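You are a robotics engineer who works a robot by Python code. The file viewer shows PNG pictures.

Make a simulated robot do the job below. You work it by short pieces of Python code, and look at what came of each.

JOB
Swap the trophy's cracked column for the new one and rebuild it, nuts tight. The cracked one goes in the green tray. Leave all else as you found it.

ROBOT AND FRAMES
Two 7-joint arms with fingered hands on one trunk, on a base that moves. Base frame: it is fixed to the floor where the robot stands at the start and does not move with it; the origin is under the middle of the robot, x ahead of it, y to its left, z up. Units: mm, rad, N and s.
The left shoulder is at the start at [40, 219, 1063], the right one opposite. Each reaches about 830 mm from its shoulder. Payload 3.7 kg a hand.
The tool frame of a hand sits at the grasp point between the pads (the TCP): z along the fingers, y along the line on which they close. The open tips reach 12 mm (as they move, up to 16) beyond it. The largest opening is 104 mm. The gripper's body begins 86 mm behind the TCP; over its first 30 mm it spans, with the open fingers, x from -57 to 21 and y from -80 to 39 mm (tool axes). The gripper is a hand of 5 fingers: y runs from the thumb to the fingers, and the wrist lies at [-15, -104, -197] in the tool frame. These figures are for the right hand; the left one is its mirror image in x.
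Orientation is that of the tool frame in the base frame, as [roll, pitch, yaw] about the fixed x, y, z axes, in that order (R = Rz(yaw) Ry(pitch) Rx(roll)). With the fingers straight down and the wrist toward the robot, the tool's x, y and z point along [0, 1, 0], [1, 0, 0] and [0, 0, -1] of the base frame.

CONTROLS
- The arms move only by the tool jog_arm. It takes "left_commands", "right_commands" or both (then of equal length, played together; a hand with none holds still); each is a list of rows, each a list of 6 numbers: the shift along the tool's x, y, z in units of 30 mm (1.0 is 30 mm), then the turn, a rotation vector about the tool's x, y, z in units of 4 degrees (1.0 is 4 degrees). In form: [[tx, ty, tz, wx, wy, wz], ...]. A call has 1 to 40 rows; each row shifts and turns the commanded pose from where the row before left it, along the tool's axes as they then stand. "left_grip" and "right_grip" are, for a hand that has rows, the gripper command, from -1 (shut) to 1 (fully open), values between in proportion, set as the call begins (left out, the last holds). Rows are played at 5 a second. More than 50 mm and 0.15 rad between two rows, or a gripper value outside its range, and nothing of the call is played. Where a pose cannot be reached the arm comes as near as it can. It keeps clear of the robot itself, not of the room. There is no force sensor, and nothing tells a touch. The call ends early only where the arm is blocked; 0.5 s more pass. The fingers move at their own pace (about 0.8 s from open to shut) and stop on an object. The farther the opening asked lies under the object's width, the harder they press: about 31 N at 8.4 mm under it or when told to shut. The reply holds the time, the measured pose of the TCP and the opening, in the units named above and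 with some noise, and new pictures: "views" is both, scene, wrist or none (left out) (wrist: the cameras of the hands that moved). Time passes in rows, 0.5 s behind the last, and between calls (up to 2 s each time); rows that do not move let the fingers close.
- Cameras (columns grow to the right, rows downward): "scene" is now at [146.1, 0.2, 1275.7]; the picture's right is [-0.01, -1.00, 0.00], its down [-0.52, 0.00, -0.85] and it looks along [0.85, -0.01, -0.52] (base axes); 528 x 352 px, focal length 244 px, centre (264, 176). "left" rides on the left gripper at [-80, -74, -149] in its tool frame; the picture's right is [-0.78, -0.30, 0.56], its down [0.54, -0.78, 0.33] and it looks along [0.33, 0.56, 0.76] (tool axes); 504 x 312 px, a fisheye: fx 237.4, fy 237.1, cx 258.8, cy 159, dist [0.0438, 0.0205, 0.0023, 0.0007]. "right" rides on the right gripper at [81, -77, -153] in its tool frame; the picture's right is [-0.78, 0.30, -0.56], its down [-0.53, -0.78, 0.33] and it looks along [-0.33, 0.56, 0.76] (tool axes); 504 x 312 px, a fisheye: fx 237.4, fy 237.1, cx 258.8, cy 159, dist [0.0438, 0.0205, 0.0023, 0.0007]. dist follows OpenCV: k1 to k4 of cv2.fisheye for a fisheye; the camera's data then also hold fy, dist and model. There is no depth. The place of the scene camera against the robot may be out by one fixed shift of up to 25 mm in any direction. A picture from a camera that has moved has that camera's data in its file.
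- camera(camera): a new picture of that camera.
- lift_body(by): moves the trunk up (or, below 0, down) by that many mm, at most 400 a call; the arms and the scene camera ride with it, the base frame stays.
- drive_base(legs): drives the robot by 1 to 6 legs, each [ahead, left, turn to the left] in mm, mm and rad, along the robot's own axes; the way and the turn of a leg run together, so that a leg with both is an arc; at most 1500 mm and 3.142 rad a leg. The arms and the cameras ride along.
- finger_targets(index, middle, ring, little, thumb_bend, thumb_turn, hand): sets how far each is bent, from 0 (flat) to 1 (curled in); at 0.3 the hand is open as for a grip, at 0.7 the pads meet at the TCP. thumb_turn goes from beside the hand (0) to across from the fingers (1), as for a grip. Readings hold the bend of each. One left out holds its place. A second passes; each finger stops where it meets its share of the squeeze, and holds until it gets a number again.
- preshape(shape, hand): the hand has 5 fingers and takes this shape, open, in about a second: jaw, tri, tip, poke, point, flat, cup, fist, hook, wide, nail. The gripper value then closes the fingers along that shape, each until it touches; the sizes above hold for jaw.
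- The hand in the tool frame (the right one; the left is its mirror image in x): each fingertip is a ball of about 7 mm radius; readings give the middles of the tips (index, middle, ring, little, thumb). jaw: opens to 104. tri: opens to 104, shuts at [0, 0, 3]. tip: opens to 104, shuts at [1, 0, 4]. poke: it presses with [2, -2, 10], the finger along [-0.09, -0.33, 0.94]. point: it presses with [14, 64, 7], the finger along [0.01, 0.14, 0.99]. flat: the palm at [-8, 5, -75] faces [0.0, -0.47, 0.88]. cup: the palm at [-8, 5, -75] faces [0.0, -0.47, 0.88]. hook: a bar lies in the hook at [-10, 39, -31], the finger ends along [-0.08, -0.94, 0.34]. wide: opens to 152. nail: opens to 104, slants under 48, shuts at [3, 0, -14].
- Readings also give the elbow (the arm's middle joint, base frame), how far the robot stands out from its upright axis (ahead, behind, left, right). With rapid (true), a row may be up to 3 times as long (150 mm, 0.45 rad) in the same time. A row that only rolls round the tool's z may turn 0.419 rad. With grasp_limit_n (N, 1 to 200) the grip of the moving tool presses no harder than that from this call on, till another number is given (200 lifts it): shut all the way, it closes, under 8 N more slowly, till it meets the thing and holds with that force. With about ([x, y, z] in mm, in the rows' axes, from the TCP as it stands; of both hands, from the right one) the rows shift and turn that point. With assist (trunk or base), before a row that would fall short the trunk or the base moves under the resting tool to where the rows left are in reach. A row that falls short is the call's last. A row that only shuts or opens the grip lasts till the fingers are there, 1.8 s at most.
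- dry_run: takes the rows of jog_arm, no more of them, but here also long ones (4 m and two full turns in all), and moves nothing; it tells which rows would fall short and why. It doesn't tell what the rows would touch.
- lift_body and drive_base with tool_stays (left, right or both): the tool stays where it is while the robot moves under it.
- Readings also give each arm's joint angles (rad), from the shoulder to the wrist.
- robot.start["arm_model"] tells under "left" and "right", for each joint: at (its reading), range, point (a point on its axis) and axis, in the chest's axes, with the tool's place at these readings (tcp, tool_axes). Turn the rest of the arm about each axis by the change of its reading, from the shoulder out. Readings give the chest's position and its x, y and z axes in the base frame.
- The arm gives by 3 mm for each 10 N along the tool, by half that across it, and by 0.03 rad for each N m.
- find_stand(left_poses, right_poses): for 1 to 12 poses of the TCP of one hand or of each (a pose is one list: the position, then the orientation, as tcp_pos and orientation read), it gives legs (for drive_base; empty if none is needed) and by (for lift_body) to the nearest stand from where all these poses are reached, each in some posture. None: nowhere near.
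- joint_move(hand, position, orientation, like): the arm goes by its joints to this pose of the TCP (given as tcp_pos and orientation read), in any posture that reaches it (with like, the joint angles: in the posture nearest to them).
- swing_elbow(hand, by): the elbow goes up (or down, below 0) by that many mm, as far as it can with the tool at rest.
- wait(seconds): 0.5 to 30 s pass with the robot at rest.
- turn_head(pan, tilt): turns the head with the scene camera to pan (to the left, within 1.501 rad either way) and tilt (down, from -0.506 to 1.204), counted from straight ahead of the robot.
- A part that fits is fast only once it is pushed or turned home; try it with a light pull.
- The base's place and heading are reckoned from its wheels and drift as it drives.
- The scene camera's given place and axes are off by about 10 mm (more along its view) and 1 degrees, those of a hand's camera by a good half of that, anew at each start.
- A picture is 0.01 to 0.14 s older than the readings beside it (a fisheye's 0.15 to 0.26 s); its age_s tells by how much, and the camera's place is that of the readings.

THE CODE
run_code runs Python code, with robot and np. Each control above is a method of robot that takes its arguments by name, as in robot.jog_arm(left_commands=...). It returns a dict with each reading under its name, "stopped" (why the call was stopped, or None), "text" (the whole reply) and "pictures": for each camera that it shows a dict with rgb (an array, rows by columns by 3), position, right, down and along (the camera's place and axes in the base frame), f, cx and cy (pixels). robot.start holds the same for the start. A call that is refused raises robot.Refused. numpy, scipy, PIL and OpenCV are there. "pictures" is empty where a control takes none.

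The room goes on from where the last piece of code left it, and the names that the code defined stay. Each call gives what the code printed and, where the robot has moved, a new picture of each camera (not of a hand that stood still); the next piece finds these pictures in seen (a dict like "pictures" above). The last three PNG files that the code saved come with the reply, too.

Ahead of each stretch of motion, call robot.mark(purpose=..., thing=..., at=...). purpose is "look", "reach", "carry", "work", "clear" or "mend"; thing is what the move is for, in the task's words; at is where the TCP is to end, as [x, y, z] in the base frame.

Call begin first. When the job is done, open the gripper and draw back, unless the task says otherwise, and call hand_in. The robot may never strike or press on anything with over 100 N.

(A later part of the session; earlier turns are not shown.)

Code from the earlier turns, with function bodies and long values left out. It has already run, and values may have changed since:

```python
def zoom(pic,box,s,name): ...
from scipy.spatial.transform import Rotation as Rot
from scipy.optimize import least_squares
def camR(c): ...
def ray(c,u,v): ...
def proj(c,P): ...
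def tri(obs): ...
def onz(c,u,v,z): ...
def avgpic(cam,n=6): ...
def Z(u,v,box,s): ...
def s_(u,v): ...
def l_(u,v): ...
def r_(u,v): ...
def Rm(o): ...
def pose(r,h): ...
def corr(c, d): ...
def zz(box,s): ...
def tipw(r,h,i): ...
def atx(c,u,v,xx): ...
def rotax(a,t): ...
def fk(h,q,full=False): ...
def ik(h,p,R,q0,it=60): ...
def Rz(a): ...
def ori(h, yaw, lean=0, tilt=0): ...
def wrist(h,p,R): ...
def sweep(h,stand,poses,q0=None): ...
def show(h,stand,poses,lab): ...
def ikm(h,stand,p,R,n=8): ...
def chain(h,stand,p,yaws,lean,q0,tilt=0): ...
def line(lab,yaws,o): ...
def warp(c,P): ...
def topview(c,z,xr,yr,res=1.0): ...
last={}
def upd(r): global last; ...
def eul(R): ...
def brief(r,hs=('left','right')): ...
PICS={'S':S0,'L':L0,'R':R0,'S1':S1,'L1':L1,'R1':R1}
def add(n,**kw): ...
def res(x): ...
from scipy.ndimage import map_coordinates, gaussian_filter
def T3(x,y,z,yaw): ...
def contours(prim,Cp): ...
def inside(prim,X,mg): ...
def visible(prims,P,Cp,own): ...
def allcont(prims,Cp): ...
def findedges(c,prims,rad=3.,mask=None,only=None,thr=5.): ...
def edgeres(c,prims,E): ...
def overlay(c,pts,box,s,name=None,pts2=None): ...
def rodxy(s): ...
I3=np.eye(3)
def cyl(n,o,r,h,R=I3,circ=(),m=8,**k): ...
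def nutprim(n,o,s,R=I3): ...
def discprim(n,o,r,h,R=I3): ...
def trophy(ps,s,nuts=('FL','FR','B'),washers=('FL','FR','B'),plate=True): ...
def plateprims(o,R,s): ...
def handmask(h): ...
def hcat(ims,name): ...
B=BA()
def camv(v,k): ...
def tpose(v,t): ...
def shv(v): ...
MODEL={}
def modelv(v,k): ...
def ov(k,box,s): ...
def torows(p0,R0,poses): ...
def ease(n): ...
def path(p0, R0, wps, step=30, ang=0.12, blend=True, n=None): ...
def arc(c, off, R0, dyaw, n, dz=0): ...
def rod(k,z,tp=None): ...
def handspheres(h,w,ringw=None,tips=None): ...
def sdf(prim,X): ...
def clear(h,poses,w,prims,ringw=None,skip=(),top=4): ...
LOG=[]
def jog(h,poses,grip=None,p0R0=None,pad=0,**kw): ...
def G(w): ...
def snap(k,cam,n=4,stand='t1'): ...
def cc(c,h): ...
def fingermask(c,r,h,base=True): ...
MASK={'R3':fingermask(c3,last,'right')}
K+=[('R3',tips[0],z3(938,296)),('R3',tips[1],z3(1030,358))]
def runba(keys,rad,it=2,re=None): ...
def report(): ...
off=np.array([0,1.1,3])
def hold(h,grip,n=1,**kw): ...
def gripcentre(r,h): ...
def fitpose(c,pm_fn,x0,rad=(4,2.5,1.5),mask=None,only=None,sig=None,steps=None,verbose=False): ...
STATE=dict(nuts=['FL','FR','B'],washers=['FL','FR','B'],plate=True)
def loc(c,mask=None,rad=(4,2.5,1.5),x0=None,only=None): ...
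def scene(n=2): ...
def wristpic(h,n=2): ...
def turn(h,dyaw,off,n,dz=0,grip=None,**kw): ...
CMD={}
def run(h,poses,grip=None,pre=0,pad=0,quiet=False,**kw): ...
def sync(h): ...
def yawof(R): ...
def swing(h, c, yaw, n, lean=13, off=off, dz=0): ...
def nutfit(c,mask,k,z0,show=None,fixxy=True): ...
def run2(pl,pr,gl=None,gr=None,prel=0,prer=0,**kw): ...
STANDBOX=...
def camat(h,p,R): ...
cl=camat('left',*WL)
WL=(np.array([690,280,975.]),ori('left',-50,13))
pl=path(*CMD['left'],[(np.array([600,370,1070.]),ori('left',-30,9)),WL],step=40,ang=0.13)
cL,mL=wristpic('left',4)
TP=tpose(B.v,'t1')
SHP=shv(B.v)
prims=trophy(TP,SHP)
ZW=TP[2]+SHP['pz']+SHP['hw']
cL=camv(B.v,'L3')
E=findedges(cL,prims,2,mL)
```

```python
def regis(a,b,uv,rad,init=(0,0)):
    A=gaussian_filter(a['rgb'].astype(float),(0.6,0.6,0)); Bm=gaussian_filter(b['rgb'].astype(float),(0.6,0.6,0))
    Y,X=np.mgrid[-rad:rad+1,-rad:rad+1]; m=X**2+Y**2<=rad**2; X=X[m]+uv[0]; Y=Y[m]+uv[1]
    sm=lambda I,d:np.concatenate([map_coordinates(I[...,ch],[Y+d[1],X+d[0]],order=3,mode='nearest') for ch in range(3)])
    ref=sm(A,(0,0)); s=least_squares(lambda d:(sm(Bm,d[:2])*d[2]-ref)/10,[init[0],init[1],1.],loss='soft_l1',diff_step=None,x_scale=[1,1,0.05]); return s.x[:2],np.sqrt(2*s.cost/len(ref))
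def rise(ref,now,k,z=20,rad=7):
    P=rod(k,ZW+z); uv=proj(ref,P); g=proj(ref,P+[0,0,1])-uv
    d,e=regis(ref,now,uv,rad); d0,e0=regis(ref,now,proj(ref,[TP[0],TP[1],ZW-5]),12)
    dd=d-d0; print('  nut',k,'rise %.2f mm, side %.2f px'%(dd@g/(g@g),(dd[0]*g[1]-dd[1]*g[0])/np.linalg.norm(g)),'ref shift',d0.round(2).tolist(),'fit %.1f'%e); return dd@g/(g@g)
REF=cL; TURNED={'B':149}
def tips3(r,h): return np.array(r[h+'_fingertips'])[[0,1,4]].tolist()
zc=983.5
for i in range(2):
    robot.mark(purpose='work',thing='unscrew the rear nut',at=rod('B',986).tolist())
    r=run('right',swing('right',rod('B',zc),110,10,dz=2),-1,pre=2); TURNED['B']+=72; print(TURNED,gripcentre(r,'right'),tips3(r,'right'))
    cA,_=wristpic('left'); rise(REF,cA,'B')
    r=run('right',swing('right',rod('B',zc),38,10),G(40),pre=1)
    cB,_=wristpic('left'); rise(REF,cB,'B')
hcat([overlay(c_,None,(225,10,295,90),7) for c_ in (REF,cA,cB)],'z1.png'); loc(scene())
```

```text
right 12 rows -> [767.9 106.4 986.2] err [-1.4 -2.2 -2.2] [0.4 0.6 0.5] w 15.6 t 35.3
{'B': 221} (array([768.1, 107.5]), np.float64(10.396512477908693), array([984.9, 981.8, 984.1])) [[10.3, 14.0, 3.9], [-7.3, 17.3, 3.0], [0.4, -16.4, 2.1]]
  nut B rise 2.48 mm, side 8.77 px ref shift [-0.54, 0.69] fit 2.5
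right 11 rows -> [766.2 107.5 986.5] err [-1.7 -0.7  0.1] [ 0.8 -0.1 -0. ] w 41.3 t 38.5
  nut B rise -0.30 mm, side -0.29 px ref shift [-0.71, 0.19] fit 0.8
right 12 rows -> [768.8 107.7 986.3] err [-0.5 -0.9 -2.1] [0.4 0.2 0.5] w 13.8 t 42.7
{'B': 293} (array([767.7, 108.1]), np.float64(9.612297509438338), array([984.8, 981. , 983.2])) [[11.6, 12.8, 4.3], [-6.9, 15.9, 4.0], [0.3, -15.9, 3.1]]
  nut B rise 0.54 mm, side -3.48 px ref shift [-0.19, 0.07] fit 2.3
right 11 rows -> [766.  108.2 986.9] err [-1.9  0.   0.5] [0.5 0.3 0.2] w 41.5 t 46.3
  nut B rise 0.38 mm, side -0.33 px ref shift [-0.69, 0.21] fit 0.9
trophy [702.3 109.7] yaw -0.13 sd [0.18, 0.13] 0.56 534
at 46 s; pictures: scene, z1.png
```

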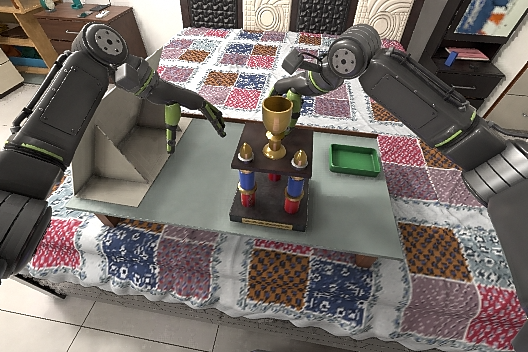

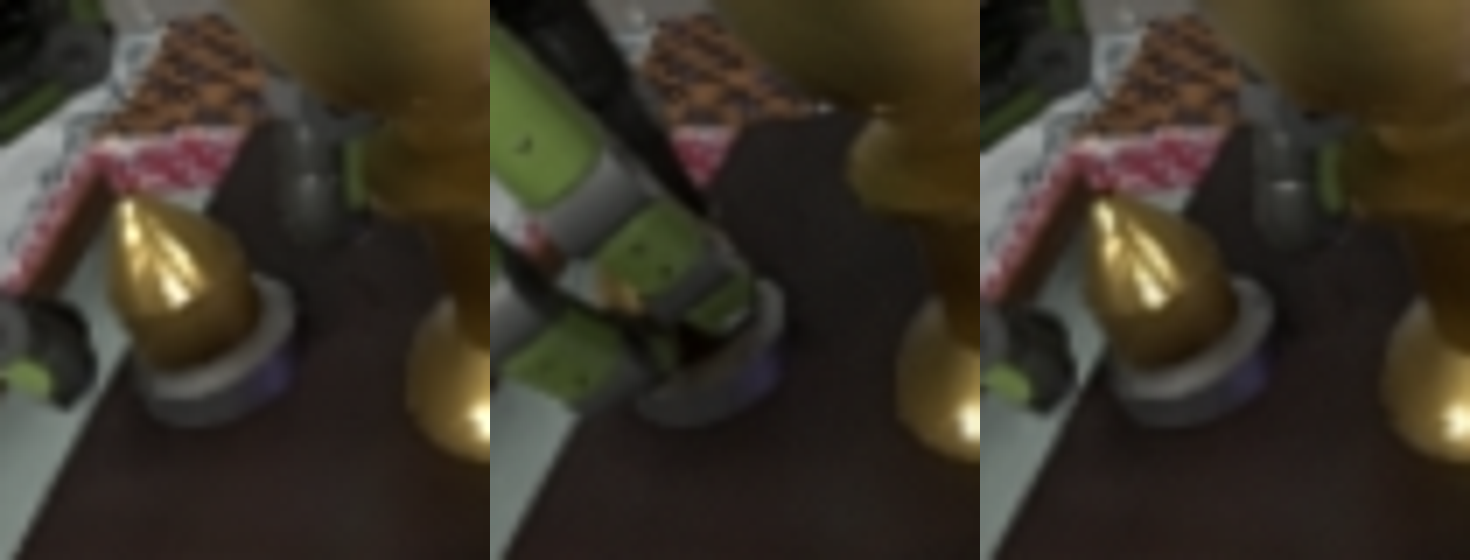

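```python
for i in range(4):
    robot.mark(purpose='work',thing='unscrew the rear nut',at=rod('B',986).tolist())
    r=run('right',swing('right',rod('B',zc),110,10,dz=2.5),-1,pre=2); TURNED['B']+=72; print(TURNED,gripcentre(r,'right'),tips3(r,'right'))
    ez=pose(r,'right')[0][2]-CMD['right'][0][2]
    if ez>-1.0: print('free?'); break
    r=run('right',swing('right',rod('B',zc),38,10),G(40),pre=1)
    cB,_=wristpic('left'); rise(REF,cB,'B'); nutfit(cB,mL,'B',ZW); nutfit(cB,mL,'FR',ZW)
cA,_=wristpic('left'); cR,mR=wristpic('right')
hcat([overlay(c_,None,(225,10,295,90),7) for c_ in (REF,cB,cA)],'z1.png'); loc(scene()); overlay(cR,None,(200,150,310,260),7,'z2.png')
```

```text
right 12 rows -> [767.2 106.7 987. ] err [-2.1 -1.9 -1.9] [0.6 0.6 0.6] w 14.8 t 50.3
{'B': 365} (array([769. , 108.4]), np.float64(9.94421513546455), array([985.7, 982.8, 985.1])) [[8.9, 13.1, 3.6], [-8.9, 16.8, 2.4], [0.6, -15.7, 1.9]]
right 11 rows -> [765.6 108.  985.3] err [-2.3 -0.2 -1.1] [0.5 0.2 0.2] w 41.8 t 53.5
  nut B rise 0.20 mm, side -0.35 px ref shift [-0.7, 0.24] fit 0.8
nut B [768.4 109.5 970.6] sd [0.2 0.3 0.4] 0.41 40
nut FR [669.4  52.6 969. ] sd [0.2 0.3 0.5] 0.43 28
right 12 rows -> [767.  106.2 985.7] err [-2.3 -2.4 -3.2] [0.9 0.5 0.3] w 16.1 t 57.3
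{'B': 437} (array([767.4, 107.8]), np.float64(10.035983515953045), array([985.5, 980.9, 983.7])) [[9.8, 14.3, 2.8], [-9.4, 16.5, 3.0], [2.0, -15.4, 2.2]]
right 11 rows -> [765.5 107.  986.5] err [-2.4 -1.2  0.1] [ 0.7  0.2 -0.1] w 41.7 t 60.5
  nut B rise 0.77 mm, side -0.31 px ref shift [-0.78, 0.28] fit 0.8
nut B [768.5 109.5 970.5] sd [0.2 0.3 0.5] 0.63 41
nut FR [669.5  52.6 968.7] sd [0.2 0.3 0.5] 0.53 26
right 12 rows -> [767.3 106.4 986.8] err [-2.  -2.2 -2.1] [ 0.5  0.4 -0.1] w 16.7 t 64.4
{'B': 509} (array([768.3, 108.4]), np.float64(10.276391353573477), array([985.1, 982. , 985.8])) [[8.2, 15.2, 3.9], [-9.5, 17.3, 2.9], [1.1, -15.5, 1.1]]
right 11 rows -> [766.8 106.8 986.6] err [-1.1 -1.4  0.2] [ 0.7  0.1 -0. ] w 39.9 t 67.7
  nut B rise 1.26 mm, side -0.26 px ref shift [-0.71, 0.12] fit 0.7
nut B [768.4 109.4 971.1] sd [0.2 0.3 0.4] 0.47 41
nut FR [669.4  52.6 969. ] sd [0.2 0.3 0.6] 0.44 27
right 12 rows -> [769.5 108.  986.6] err [ 0.2 -0.6 -2.3] [0.7 0.4 0. ] w 14.6 t 71.5
{'B': 581} (array([769.2, 109.1]), np.float64(9.996458604761127), array([983.9, 981.5, 984. ])) [[8.2, 15.4, 4.9], [-6.1, 17.3, 4.1], [0.1, -15.9, 2.5]]
right 11 rows -> [766.5 107.1 986.4] err [-1.4 -1.1 -0. ] [0.7 0.3 0.1] w 41.1 t 74.7
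  nut B rise 1.33 mm, side -0.25 px ref shift [-0.69, 0.24] fit 0.7
nut B [768.5 109.5 971.1] sd [0.2 0.3 0.5] 0.6 40
nut FR [669.4  52.6 969. ] sd [0.2 0.3 0.5] 0.43 28
trophy [702.4 109.6] yaw -0.14 sd [0.18, 0.13] 0.59 537
at 75 s; pictures: scene, z1.png, z2.png
```

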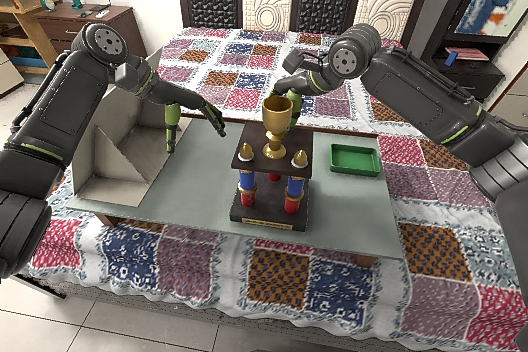

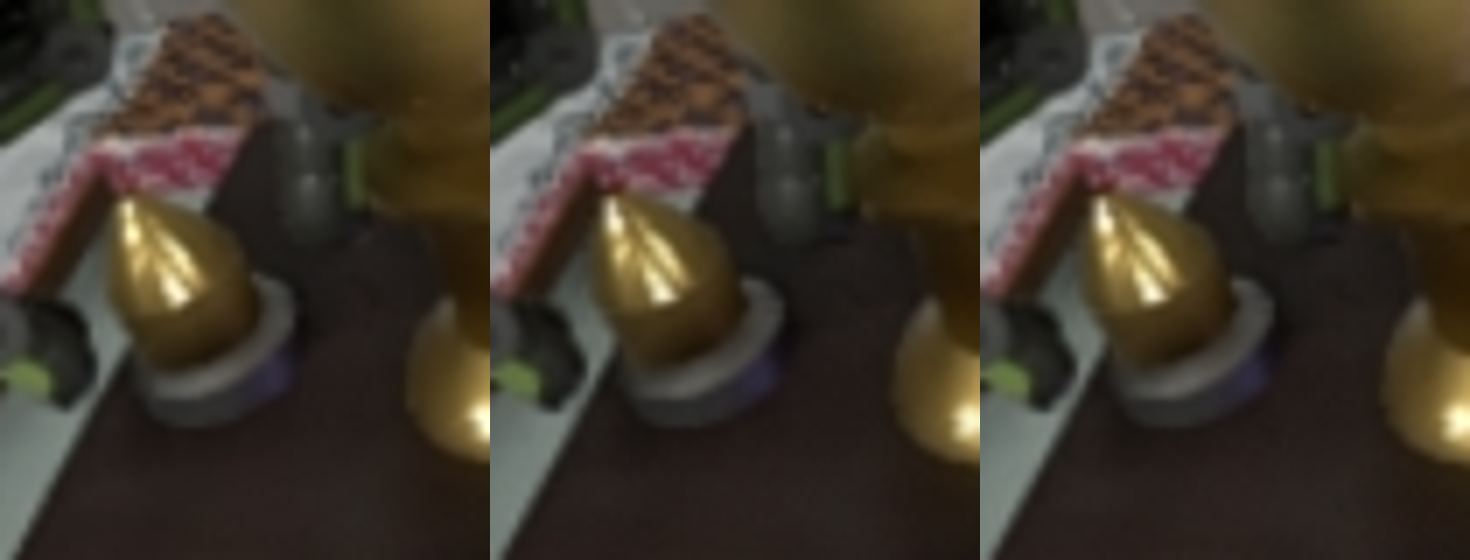

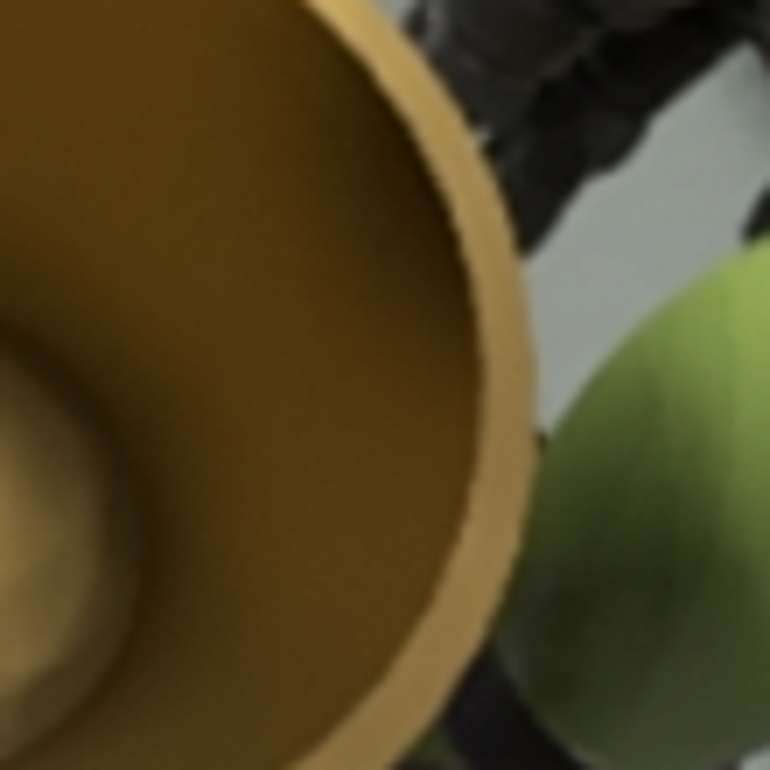

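```python
for i in range(8):
    robot.mark(purpose='work',thing='unscrew the rear nut',at=rod('B',987).tolist())
    zc=983.5+0.9*TURNED['B']/360-1
    r=run('right',swing('right',rod('B',zc),110,10,dz=3),-1,pre=2); TURNED['B']+=72; print(TURNED,gripcentre(r,'right')[0::2])
    ez=pose(r,'right')[0][2]-CMD['right'][0][2]
    if ez>-1.2: print('free?'); break
    r=run('right',swing('right',rod('B',zc),38,10),G(40),pre=1,quiet=True)
    cB,_=wristpic('left'); rise(REF,cB,'B')
cA,_=wristpic('left'); cR,mR=wristpic('right')
hcat([overlay(c_,None,(225,10,295,90),7) for c_ in (REF,cB,cA)],'z1.png'); loc(scene()); overlay(cR,None,(200,150,310,260),7,'z2.png')
```

```text
right 12 rows -> [768.5 108.1 987.1] err [-0.8 -0.5 -2.8] [0.3 0.5 0.7] w 16.1 t 78.7
{'B': 653} (array([767.3, 108.8]), array([985.7, 982.1, 983.9]))
  nut B rise 1.26 mm, side -0.25 px ref shift [-0.72, 0.13] fit 0.7
right 12 rows -> [769.1 107.3 987.2] err [-0.2 -1.3 -2.9] [0.4 0.  0.3] w 15.0 t 85.7
{'B': 725} (array([768.7, 108.3]), array([985.3, 982. , 984.7]))
  nut B rise 1.52 mm, side -0.17 px ref shift [-0.66, 0.21] fit 0.8
right 12 rows -> [768.6 107.4 986.9] err [-0.7 -1.2 -3.3] [0.8 0.3 0.1] w 15.9 t 92.8
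{'B': 797} (array([769.5, 109.6]), array([985.4, 981.7, 984.4]))
  nut B rise 1.60 mm, side -0.21 px ref shift [-0.72, 0.15] fit 0.6
right 12 rows -> [767.5 107.7 987.6] err [-1.8 -0.9 -2.8] [0.6 0.  0.5] w 15.4 t 99.8
{'B': 869} (array([768. , 108.9]), array([985.9, 981. , 985.1]))
  nut B rise 1.73 mm, side -0.28 px ref shift [-0.7, 0.12] fit 0.5
right 12 rows -> [769.9 107.1 988.1] err [ 0.6 -1.5 -2.5] [ 1.  -0.1  0.3] w 16.5 t 107.2
{'B': 941} (array([768.2, 108.6]), array([986.7, 982. , 986.5]))
  nut B rise 1.75 mm, side -0.21 px ref shift [-0.66, 0.21] fit 0.4
right 12 rows -> [769.4 107.8 987.9] err [ 0.1 -0.8 -2.9] [0.5 0.5 0.4] w 15.9 t 114.5
{'B': 1013} (array([768.7, 108.9]), array([986.3, 982.2, 986.8]))
  nut B rise 1.89 mm, side -0.17 px ref shift [-0.65, 0.18] fit 0.6
right 12 rows -> [769.9 106.6 987.3] err [ 0.6 -2.  -3.7] [0.6 0.2 0.2] w 15.6 t 122.0
{'B': 1085} (array([769.1, 108.5]), array([986.4, 982.8, 983.7]))
  nut B rise 1.57 mm, side -0.19 px ref shift [-0.8, 0.16] fit 0.6
right 12 rows -> [768.1 106.6 989.8] err [-1.2 -2.  -1.3] [0.8 0.1 0.4] w 17.4 t 129.2
{'B': 1157} (array([768.1, 109.2]), array([988.5, 984.8, 987.6]))
  nut B rise 1.51 mm, side -0.04 px ref shift [-0.67, 0.26] fit 0.5
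trophy [702.3 109.6] yaw -0.19 sd [0.18, 0.13] 0.59 537
at 132 s; pictures: scene, z1.png, z2.png
```

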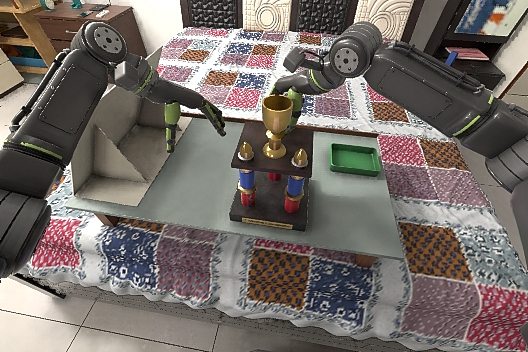

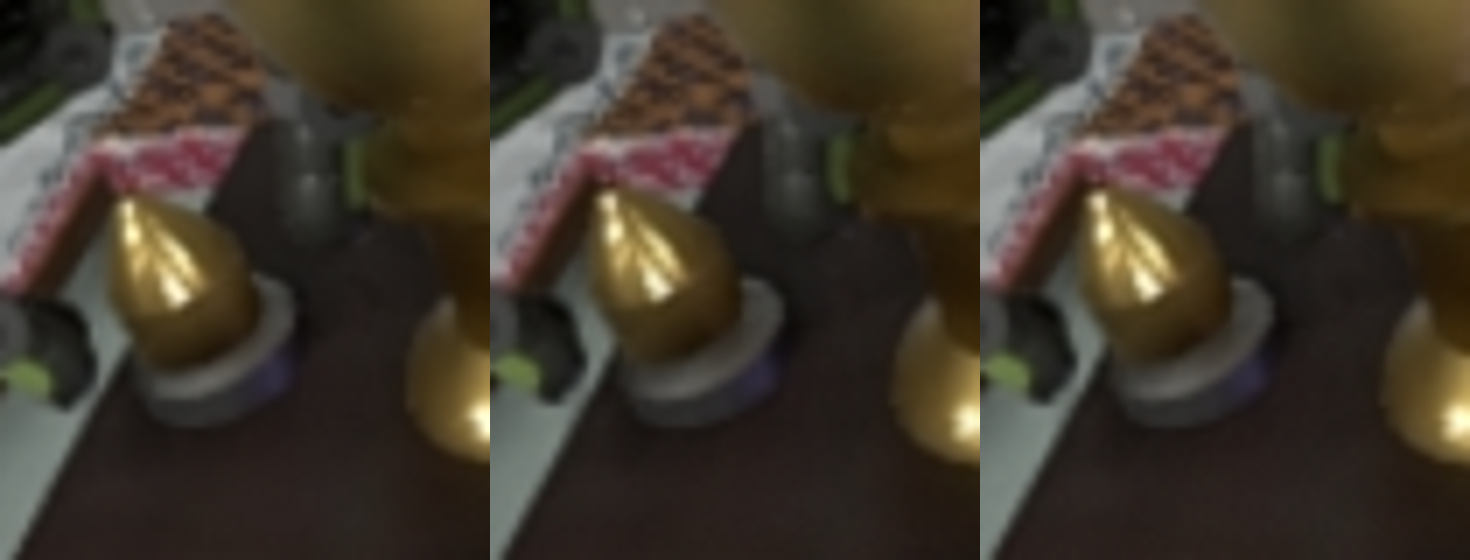

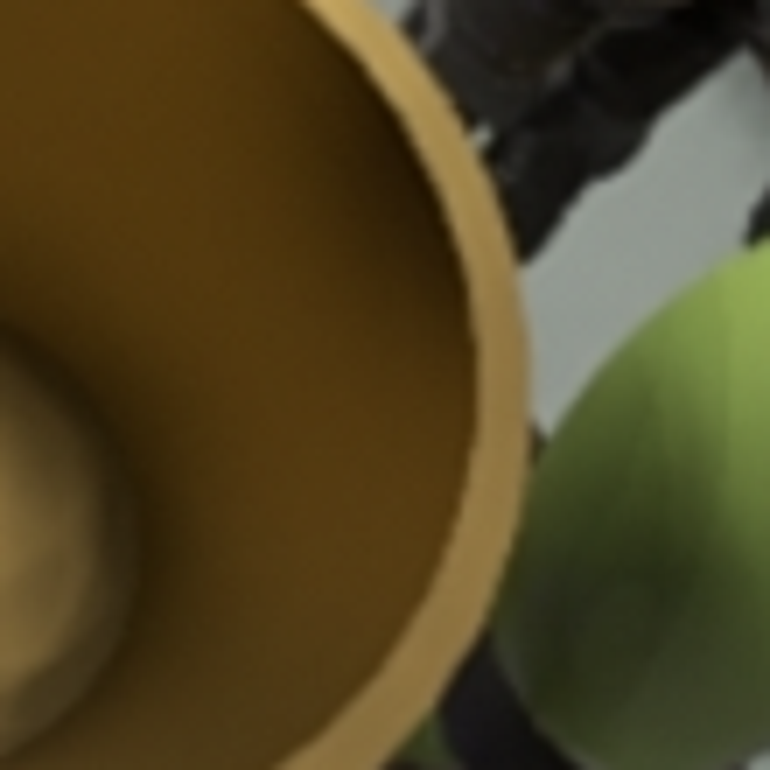

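```python
robot.mark(purpose='work',thing='unscrew the rear nut',at=rod('B',992).tolist())
r=run('right',swing('right',rod('B',984.5),60,4,dz=5),-1,pre=3,grasp_limit_n=10); TURNED['B']+=22; print(gripcentre(r,'right'),tips3(r,'right'))
cA,_=wristpic('left'); cR,mR=wristpic('right'); rise(REF,cA,'B')
hcat([overlay(c_,None,(225,10,295,90),7) for c_ in (cB,cA)],'z1.png'); loc(scene())
```

```text
right 7 rows -> [768.2 106.8 991.1] err [-0.2 -1.3 -1.3] [0.4 0.2 0.2] w 19.9 t 135.5
(array([768.4, 107.4]), np.float64(11.009172907586692), array([989.2, 985.9, 989.4])) [[8.6, 16.1, 4.1], [-8.9, 16.7, 3.3], [0.3, -17.4, 1.7]]
  nut B rise 7.02 mm, side -1.00 px ref shift [-0.5, 0.06] fit 1.3
trophy [702.4 109.5] yaw -0.25 sd [0.18, 0.13] 0.54 536
at 136 s; pictures: scene, right, z1.png
```

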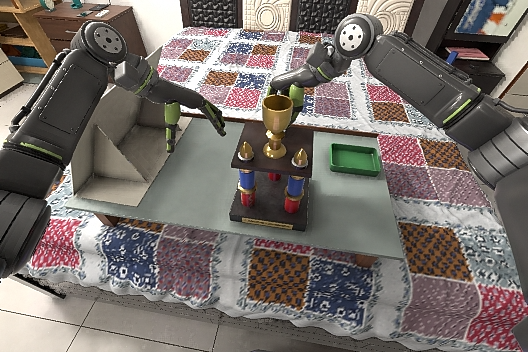

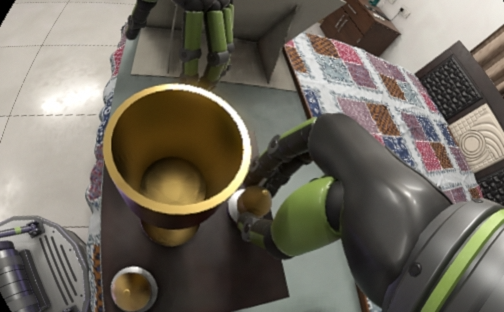

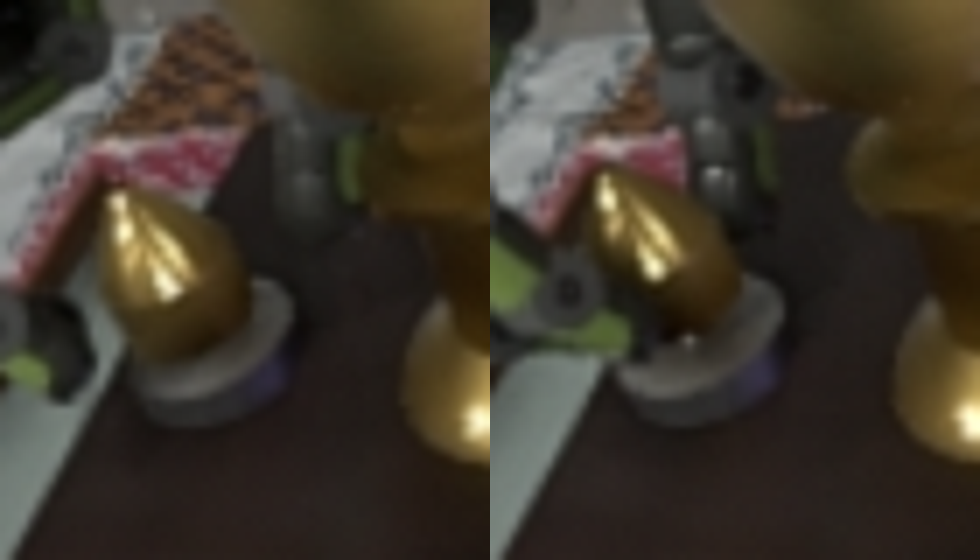

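```python
ZT=TP[2]
def at(h,c,R,o=None): return (np.array(c,float)-R@(off if o is None else o),R)
SPOT={'B':np.array([715,-175.]),'FR':np.array([640,-175.])}
p,R=CMD['right']; Rt=ori('right',20,13)
STATE['nuts']=['FL','FR']; prims=trophy(TP,SHP,**STATE)
up=path(p,R,[(p+[0,0,22],R)],step=8)
wps=[(p+[3,-8,45],R),at('right',[765,-40,1025],ori('right',45,13)),at('right',[725,-160,900],ori('right',25,13)),at('right',np.r_[SPOT['B'],ZT+10+25],Rt)]
pl=up+path(*up[-1],wps,step=35,ang=0.1)
print(len(pl),clear('right',pl,24,prims+STANDBOX,0,skip=['washB']))
print(robot.dry_run(right_commands=torows(*CMD['right'],pl))['text'])
robot.mark(purpose='carry',thing='rear nut to the table',at=np.r_[SPOT['B'],ZT+13].tolist())
r=run('right',pl); print(tips3(r,'right'),r['right_joint angles'])
cA,_=wristpic('left',4); cR,mR=wristpic('right',4); cS=scene()
overlay(cA,None,(225,10,365,120),9,'z1.png'); overlay(cR,None,(190,140,320,270),7,'z2.png')
```

```text
19 [(21.5, 'plate', 0, [-11.0, 19.0, 4.0]), (24.0, 'table', 18, [-11.0, 19.0, 4.0]), (26.4, 'cup', 3, [2.0, -37.0, -35.0]), (33.3, 'capB', 0, [-11.0, 19.0, 4.0])]
every row is in reach
right fingertips at the last pose, as now bent (base frame): [[725.0, -162.0, 802.0], [732.0, -178.0, 798.0], [722.0, -215.0, 862.0], [726.0, -227.0, 865.0], [697.0, -182.0, 802.0]]
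right 19 rows -> [ 713.5 -175.2  803.6] err [-0.7  0.8 -3.8] [0.2 0.5 0.2] w 20.4 t 140.4
[[8.9, 14.6, 4.0], [-9.7, 16.7, 2.3], [-0.3, -18.8, 1.5]] [0.771, 1.569, -1.295, 1.85, 1.255, -0.398, 0.595]
at 140 s; pictures: scene, right, z1.png, z2.png
```

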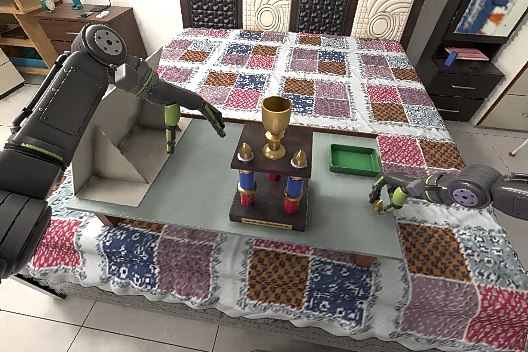

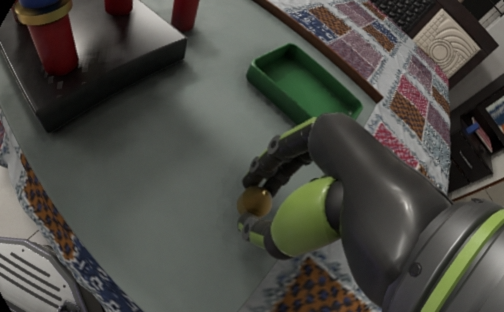

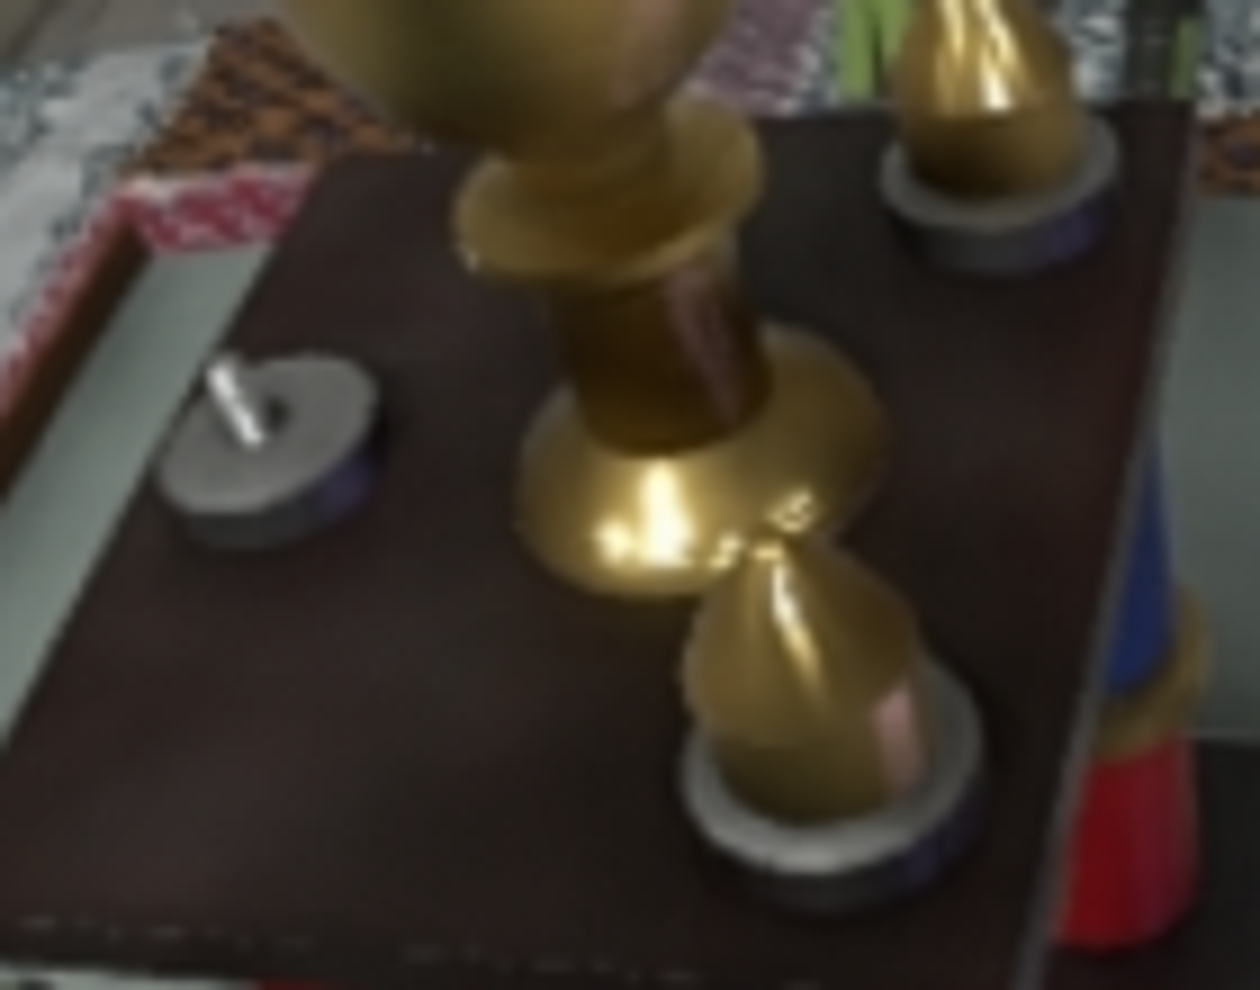

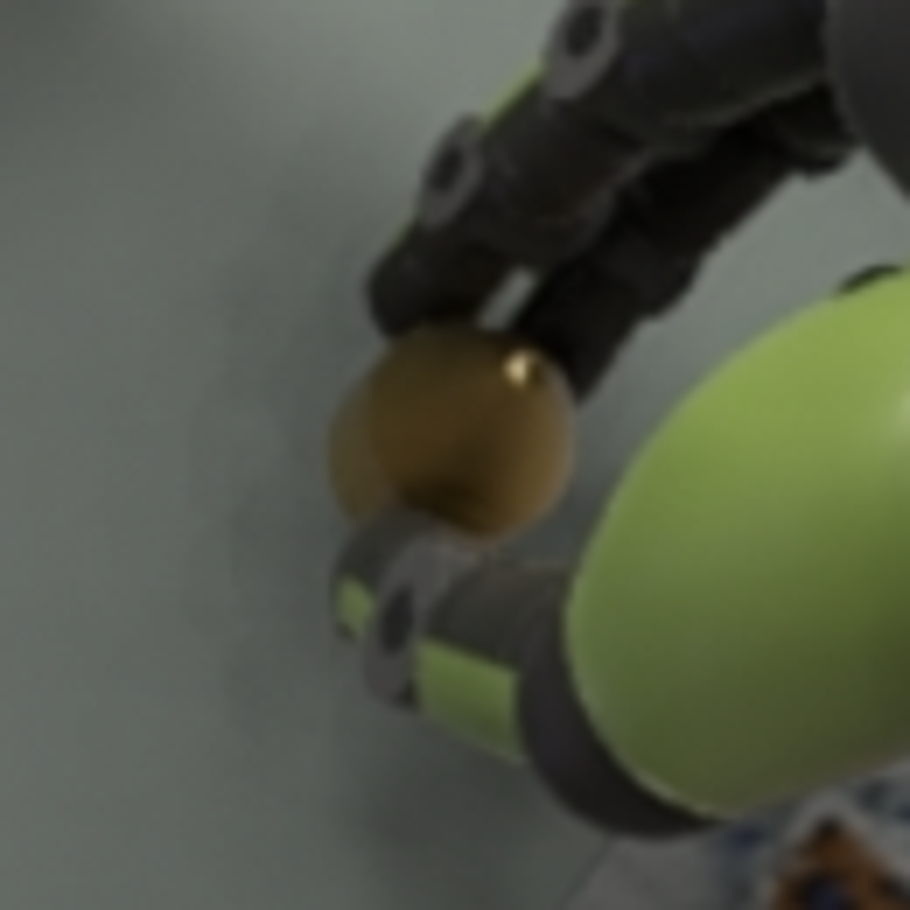

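```python
print(last['chest position'],last['right_elbow'])
x,sd,rms,n=fitpose(cR,lambda x:trophy(x,SHP,**STATE),TP,(3,2,1.5),mR,None,[10,10,10,0.05],[.05,.05,.05,1e-4]); print(x,sd,rms,n)
p,R=CMD['right']
r=run('right',path(p,R,[(p+[0,0,-22],R)],step=8)); print(gripcentre(r,'right'),last['chest position'])
cR,mR=wristpic('right',2); overlay(cR,None,(190,140,320,270),7,'z2.png')
```

```text
[163.8, 38.4, 1148.0] [433.2, -424.6, 1139.8]
[703.3 109.4 769.1  -0. ] [0.3 0.6 0.5 0. ] 1.07 111
right 4 rows -> [ 713.9 -177.4  781.6] err [-0.3 -1.4 -3.8] [0.3 0.5 0.2] w 20.5 t 141.5
(array([ 714.1, -178.9]), np.float64(11.550696341478233), array([779.7, 777. , 780.2])) [163.9, 38.4, 1148.0]
at 142 s; pictures: scene, right, z2.png
```

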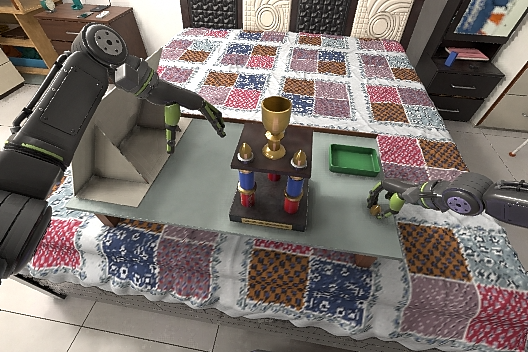

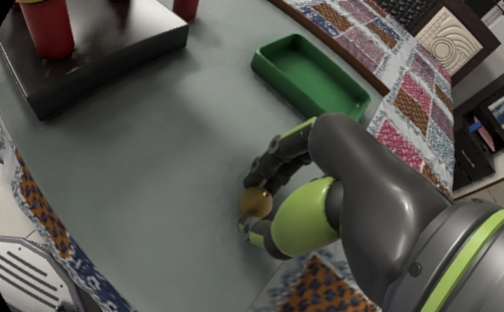

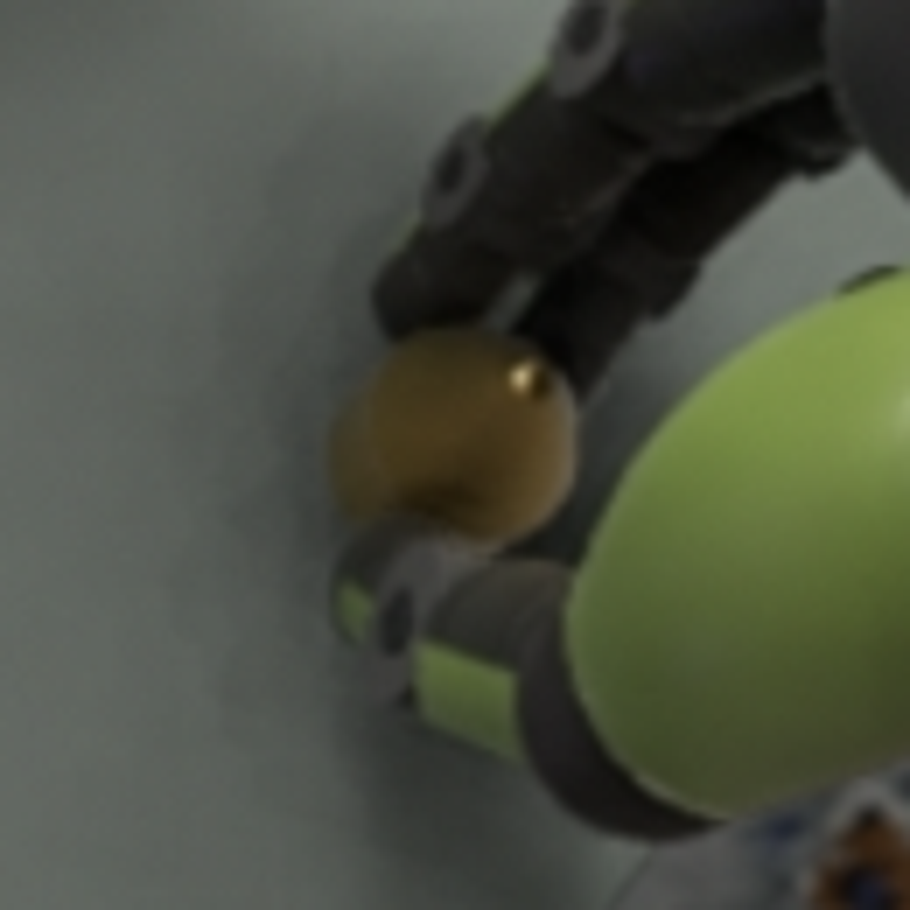

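```python
def resync(h,pos=True):
    # correct the commanded pose by the mean error of the last readings in free air
    p,R=pose(last,h); CMD[h]=(p if pos else CMD[h][0],R)
resync('right'); SPOT['B']=np.array([714.,-178.]); GRIPZ={'B':781.6}
p,R=CMD['right']; Rs_=ori('right',-62,13); c=rod('FR',983.5)
wps=[(p+[0,0,45],R),at('right',[690,-100,980],ori('right',-20,13)),at('right',c+[-5,-25,60],ori('right',-45,13)),at('right',c+[0,0,42],ori('right',-50,13))]
pl=path(p,R,wps,step=35,ang=0.12)
NUTP=lambda k:nutprim('tnut'+k,np.r_[SPOT[k],ZT],SHP)
print(len(pl),clear('right',pl,44,prims+STANDBOX+[NUTP('B')],0))
test=pl+path(*pl[-1],[at('right',c,Rs_)],step=12); 
for y_ in (-70,-75): print(robot.dry_run(right_commands=torows(p,R,test+[at('right',c,ori('right',y_,13))]))['text'][:150])
print(robot.dry_run(right_commands=torows(p,R,test+[at('right',c,ori('right',y_,13)) for y_ in range(-55,26,8)]))['text'][:150])
for yw in (-75,-65,20,25): print(yw,clear('right',[at('right',c,ori('right',yw,13))],42,prims,0,top=3,skip=['nutFR','washFR','plate']))
```

```text
14 [(9.4, 'tnutB', 0, [-28.0, 7.0, 0.0]), (14.9, 'table', 0, [-11.0, 29.0, 4.0]), (25.1, 'nutFR', 13, [-28.0, 7.0, 0.0]), (30.7, 'cup', 13, [0.0, -33.0, -10.0])]
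every row is in reach
right fingertips at the last pose, as now bent (base frame): [[681.0, 44.0, 986.0], [664.0, 37.0, 982.0], [628.0, 45.0, 1046.0],
every row is in reach
right fingertips at the last pose, as now bent (base frame): [[680.0, 42.0, 986.0], [663.0, 37.0, 982.0], [627.0, 48.0, 1046.0],
every row is in reach
right fingertips at the last pose, as now bent (base frame): [[676.0, 68.0, 985.0], [685.0, 52.0, 982.0], [679.0, 15.0, 1046.0],
-75 [(17.1, 'cup', 0, [2.0, -48.0, -60.0]), (25.5, 'capFR', 0, [-28.0, 7.0, 0.0]), (48.1, 'blueFR', 0, [-11.0, 28.0, 4.0])]
-65 [(25.4, 'cup', 0, [2.0, -48.0, -60.0]), (25.5, 'capFR', 0, [-28.0, 7.0, 0.0]), (48.1, 'blueFR', 0, [-11.0, 28.0, 4.0])]
20 [(10.1, 'cup', 0, [9.0, 41.0, -56.0]), (25.5, 'capFR', 0, [-28.0, 7.0, 0.0]), (48.1, 'blueFR', 0, [-11.0, 28.0, 4.0])]
25 [(6.6, 'cup', 0, [8.0, 46.0, -44.0]), (25.5, 'capFR', 0, [-28.0, 7.0, 0.0]), (48.1, 'blueFR', 0, [-11.0, 28.0, 4.0])]
at 142 s; pictures: scene
```

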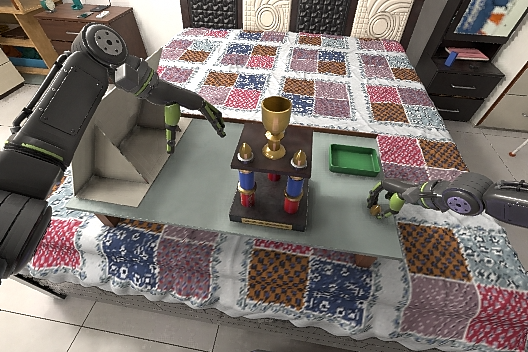

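```python
robot.mark(purpose='reach',thing='front right nut',at=c.tolist())
r=run('right',pl,G(44),pre=2,grasp_limit_n=200); resync('right')
cR,mR=wristpic('right',2); x=loc(cR,mR); loc(scene()); print(r['right_joint angles'],r['right_elbow'])
overlay(cR,findedges(cR,prims,2,mR)['shown'],(100,120,330,312),5,'z1.png')
```

```text
right 16 rows -> [ 665.    53.9 1029.8] err [-3.2  0.9  1.4] [ 0.3 -0.5  0. ] w 44.3 t 146.2
trophy [700.1 108.8] yaw -0.04 sd [0.08, 0.07] 0.65 247
trophy [702.5 109.4] yaw -0.2 sd [0.19, 0.13] 0.57 530
[1.883, 0.637, -1.686, 2.012, 1.311, -1.995, 2.628] [589.2, -197.4, 1225.8]
at 146 s; pictures: scene, right, z1.png
```

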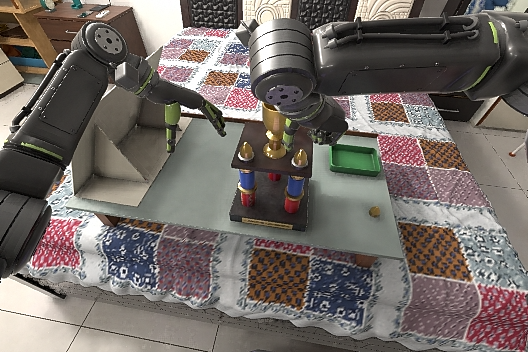

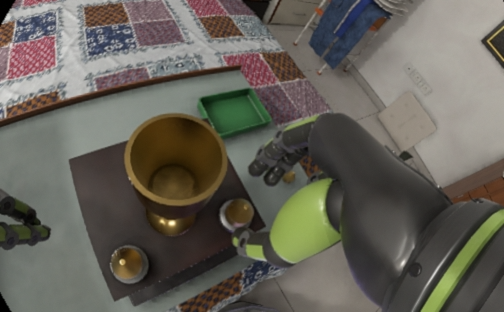

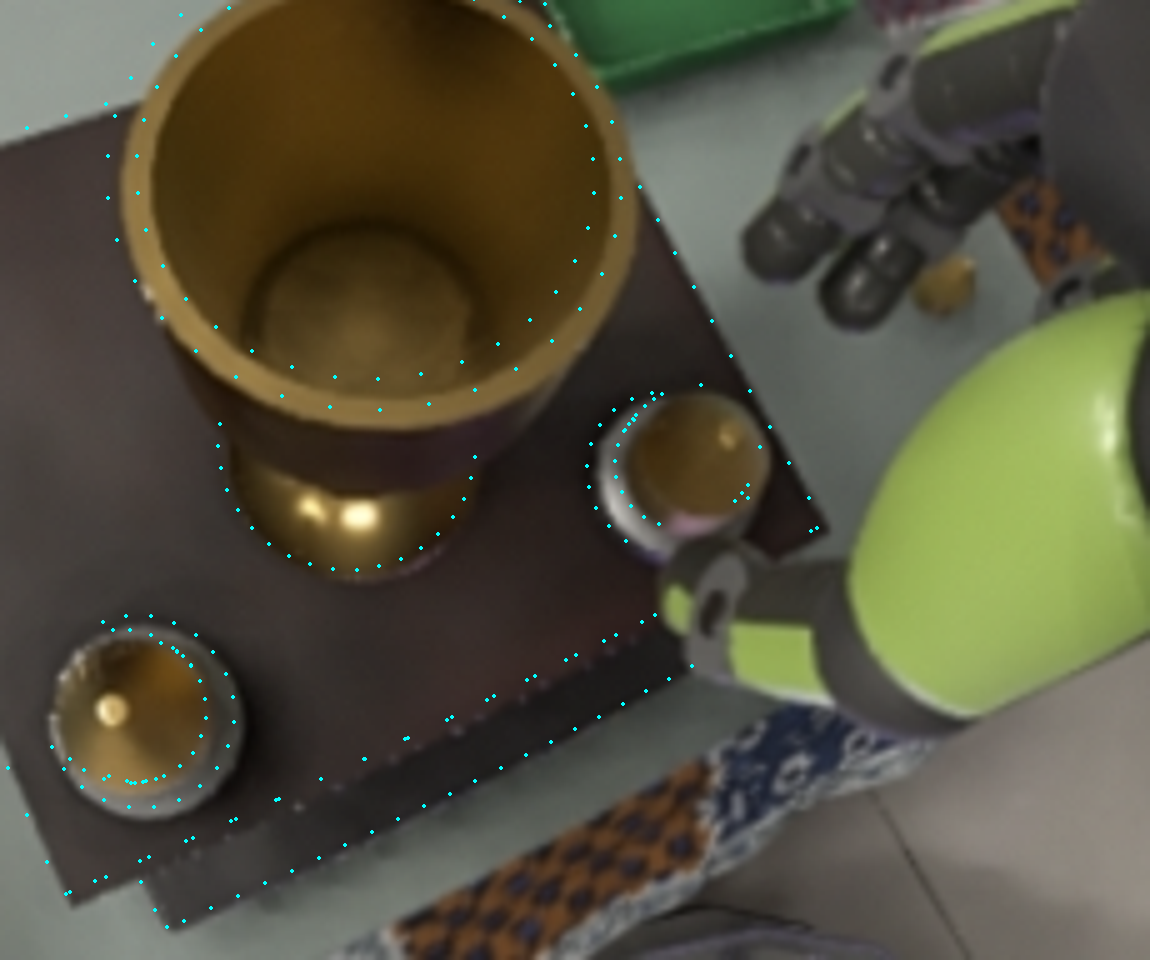

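```python
snap('R4','right'); MASK['R4']=mR
MODEL['R4']=lambda v:trophy(tpose(v,'t1'),shv(v),nuts=('FL','FR'))
z4=zz((100,120),5); tips=np.array([tipw(last,'right',i) for i in range(5)]); print(proj(camv(B.v,'R4'),tips[:2]),z4(783,241),z4(859,290))
K+=[('R4',tips[0],z4(783,241)),('R4',tips[1],z4(859,290))]
for rad in (5,2.5,1.5): runba(list(PICS),rad,1,re=['R4','R3','R2'])
report()
for k in ('R2','R3','R4','L3'): print(k,B.v['e'+k][:3],B.v['e'+k][3:]*1000)
TP=tpose(B.v,'t1'); SHP=shv(B.v); prims=trophy(TP,SHP,**STATE); ZW=TP[2]+SHP['pz']+SHP['hw']; print([rod(k,ZW) for k in ('FL','FR','B')])
cR,mR=wristpic('right',2); x=loc(cR,mR); nutfit(cR,mR,'FR',ZW,None,False)
```

```text
[[254.6 167.3]
 [269.8 176.7]] (256.1, 167.7) (271.3, 177.5)
{'S': 0.58, 'L': 0.69, 'R': 0.51, 'S1': 0.54, 'L1': 0.59, 'R1': 0.69, 'S2': 0.58, 'R2': 0.45, 'L2': 0.33, 'R3': 0.37, 'L3': 0.92, 'R4': 2.87}
{'S': 0.57, 'L': 0.69, 'R': 0.49, 'S1': 0.56, 'L1': 0.59, 'R1': 0.7, 'S2': 0.59, 'R2': 0.45, 'L2': 0.32, 'R3': 0.34, 'L3': 0.92, 'R4': 1.65}
{'S': 0.57, 'L': 0.69, 'R': 0.5, 'S1': 0.55, 'L1': 0.58, 'R1': 0.68, 'S2': 0.59, 'R2': 0.45, 'L2': 0.34, 'R3': 0.34, 'L3': 0.93, 'R4': 0.97}
S [ -7.7 -18.5   9.3] [0.23, 1.69, 0.2] sd [1.3 1.2 1.1]
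L [  0.8   7.2 -16.9] [0.01, -0.05, 0.08] sd [0.7 0.7 0.8]
R [ 5.4 -0.1 -1.3] [0.01, -0.4, -0.03] sd [0.4 0.5 0.6]
{'bx0': -78.9, 'bx1': 101.6, 'by': 98.6, 'bh': 30.4, 'px0': -57.7, 'px1': 91.0, 'py': 84.5, 'pz': 192.8, 'pt': 11.2, 'rr': 65.9, 'rc': 17.4, 'hred': 60.9, 'hring': 3.3, 'rring': 22.8, 'hblue': 62.0, 'rw': 17.4, 'hw': 9.5, 'n0': 12.8, 'n1': 12.9, 'n2': 12.1, 'n3': 6.9, 'nh': 34.1, 'cupz': 312.1, 'cupr': 28.9, 'cupi': 25.7, 'footr': 25.8}
t0 [702.  110.7 769.5] 0.02 [0.8 0.6 0. ] [1.1]
t1 [702.3 109.7 769.5] -0.14 [0.3 0.3 0. ] [1.1]
R2 [ 0.1 -0.3 -0.3] [-2.   0.1 -0.4]
R3 [0.1 0.6 0.5] [-0.5  1.1 -1. ]
R4 [-0.4 -0.1  0.3] [ 1.  -1.5  2.1]
L3 [-0.2 -0.1  0.1] [-0.2 -1.  -1.4]
[array([669.5, 166.8, 971.7]), array([669.2,  52.7, 971.7]), array([768.2, 109.5, 971.7])]
trophy [700.3 108.9] yaw -0.17 sd [0.08, 0.07] 0.81 252
nut FR [667.6  52.4 973.1] sd [0.5 1.1 3.1] 0.44 20
at 146 s; pictures: none, as the robot has not moved
```

```python
cF=np.array([667.4,52.0,983.0])
robot.mark(purpose='reach',thing='front right nut',at=cF.tolist())
p,R=CMD['right']
r=run('right',path(p,R,[at('right',cF,ori('right',-70,13))],step=12,ang=0.09)); print(r['right_joint angles'])
robot.mark(purpose='work',thing='unscrew the front right nut',at=cF.tolist())
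r=hold('right',-1); print(gripcentre(r,'right'))
```

```text
right 5 rows -> [667.7  53.5 984.6] err [ 1.3  0.7 -1.3] [-0.   0.2 -0.1] w 44.3 t 147.7
[1.976, 0.478, -1.979, 1.855, 1.531, -1.873, 2.981]
right grip -> 18.4 [668.   53.4 984.4] [[11.2, 16.2, 3.8], [-10.0, 16.4, 3.2], [0.2, -14.6, 1.4]] t 149.6
(array([670. ,  51.4]), np.float64(10.20926618119292), array([983.2, 979.1, 983.1]))
at 150 s; pictures: scene, right
```

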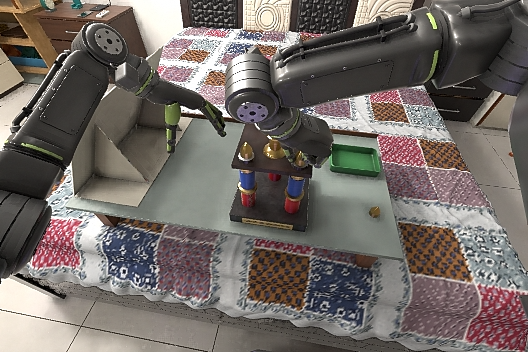

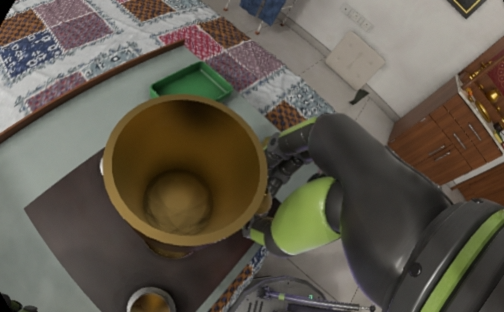

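```python
cF=np.array([668.2,51.5,983.0])
r=run('right',swing('right',cF,20,13)); TURNED['FR']=90; print(gripcentre(r,'right'),tips3(r,'right'),r['right_joint angles'])
loc(scene()); cR,mR=wristpic('right'); loc(cR,mR)
```

```text
right 13 rows -> [667.1  52.  983.7] err [-0.3  1.5 -2.2] [-0.3 -0.4  0.1] w 17.1 t 152.5
(array([668.4,  51.4]), np.float64(10.195254778981802), array([981.3, 977.7, 982. ])) [[6.7, 16.0, 4.0], [-11.4, 15.5, 3.7], [0.9, -16.0, 1.9]] [2.11, 1.051, -2.105, 2.18, 1.152, -0.974, 1.429]
trophy [702.3 109.7] yaw -0.27 sd [0.19, 0.13] 0.64 535
trophy [701.9 110.5] yaw 0.89 sd [0.12, 0.12] 0.84 272
at 152 s; pictures: scene, right
```

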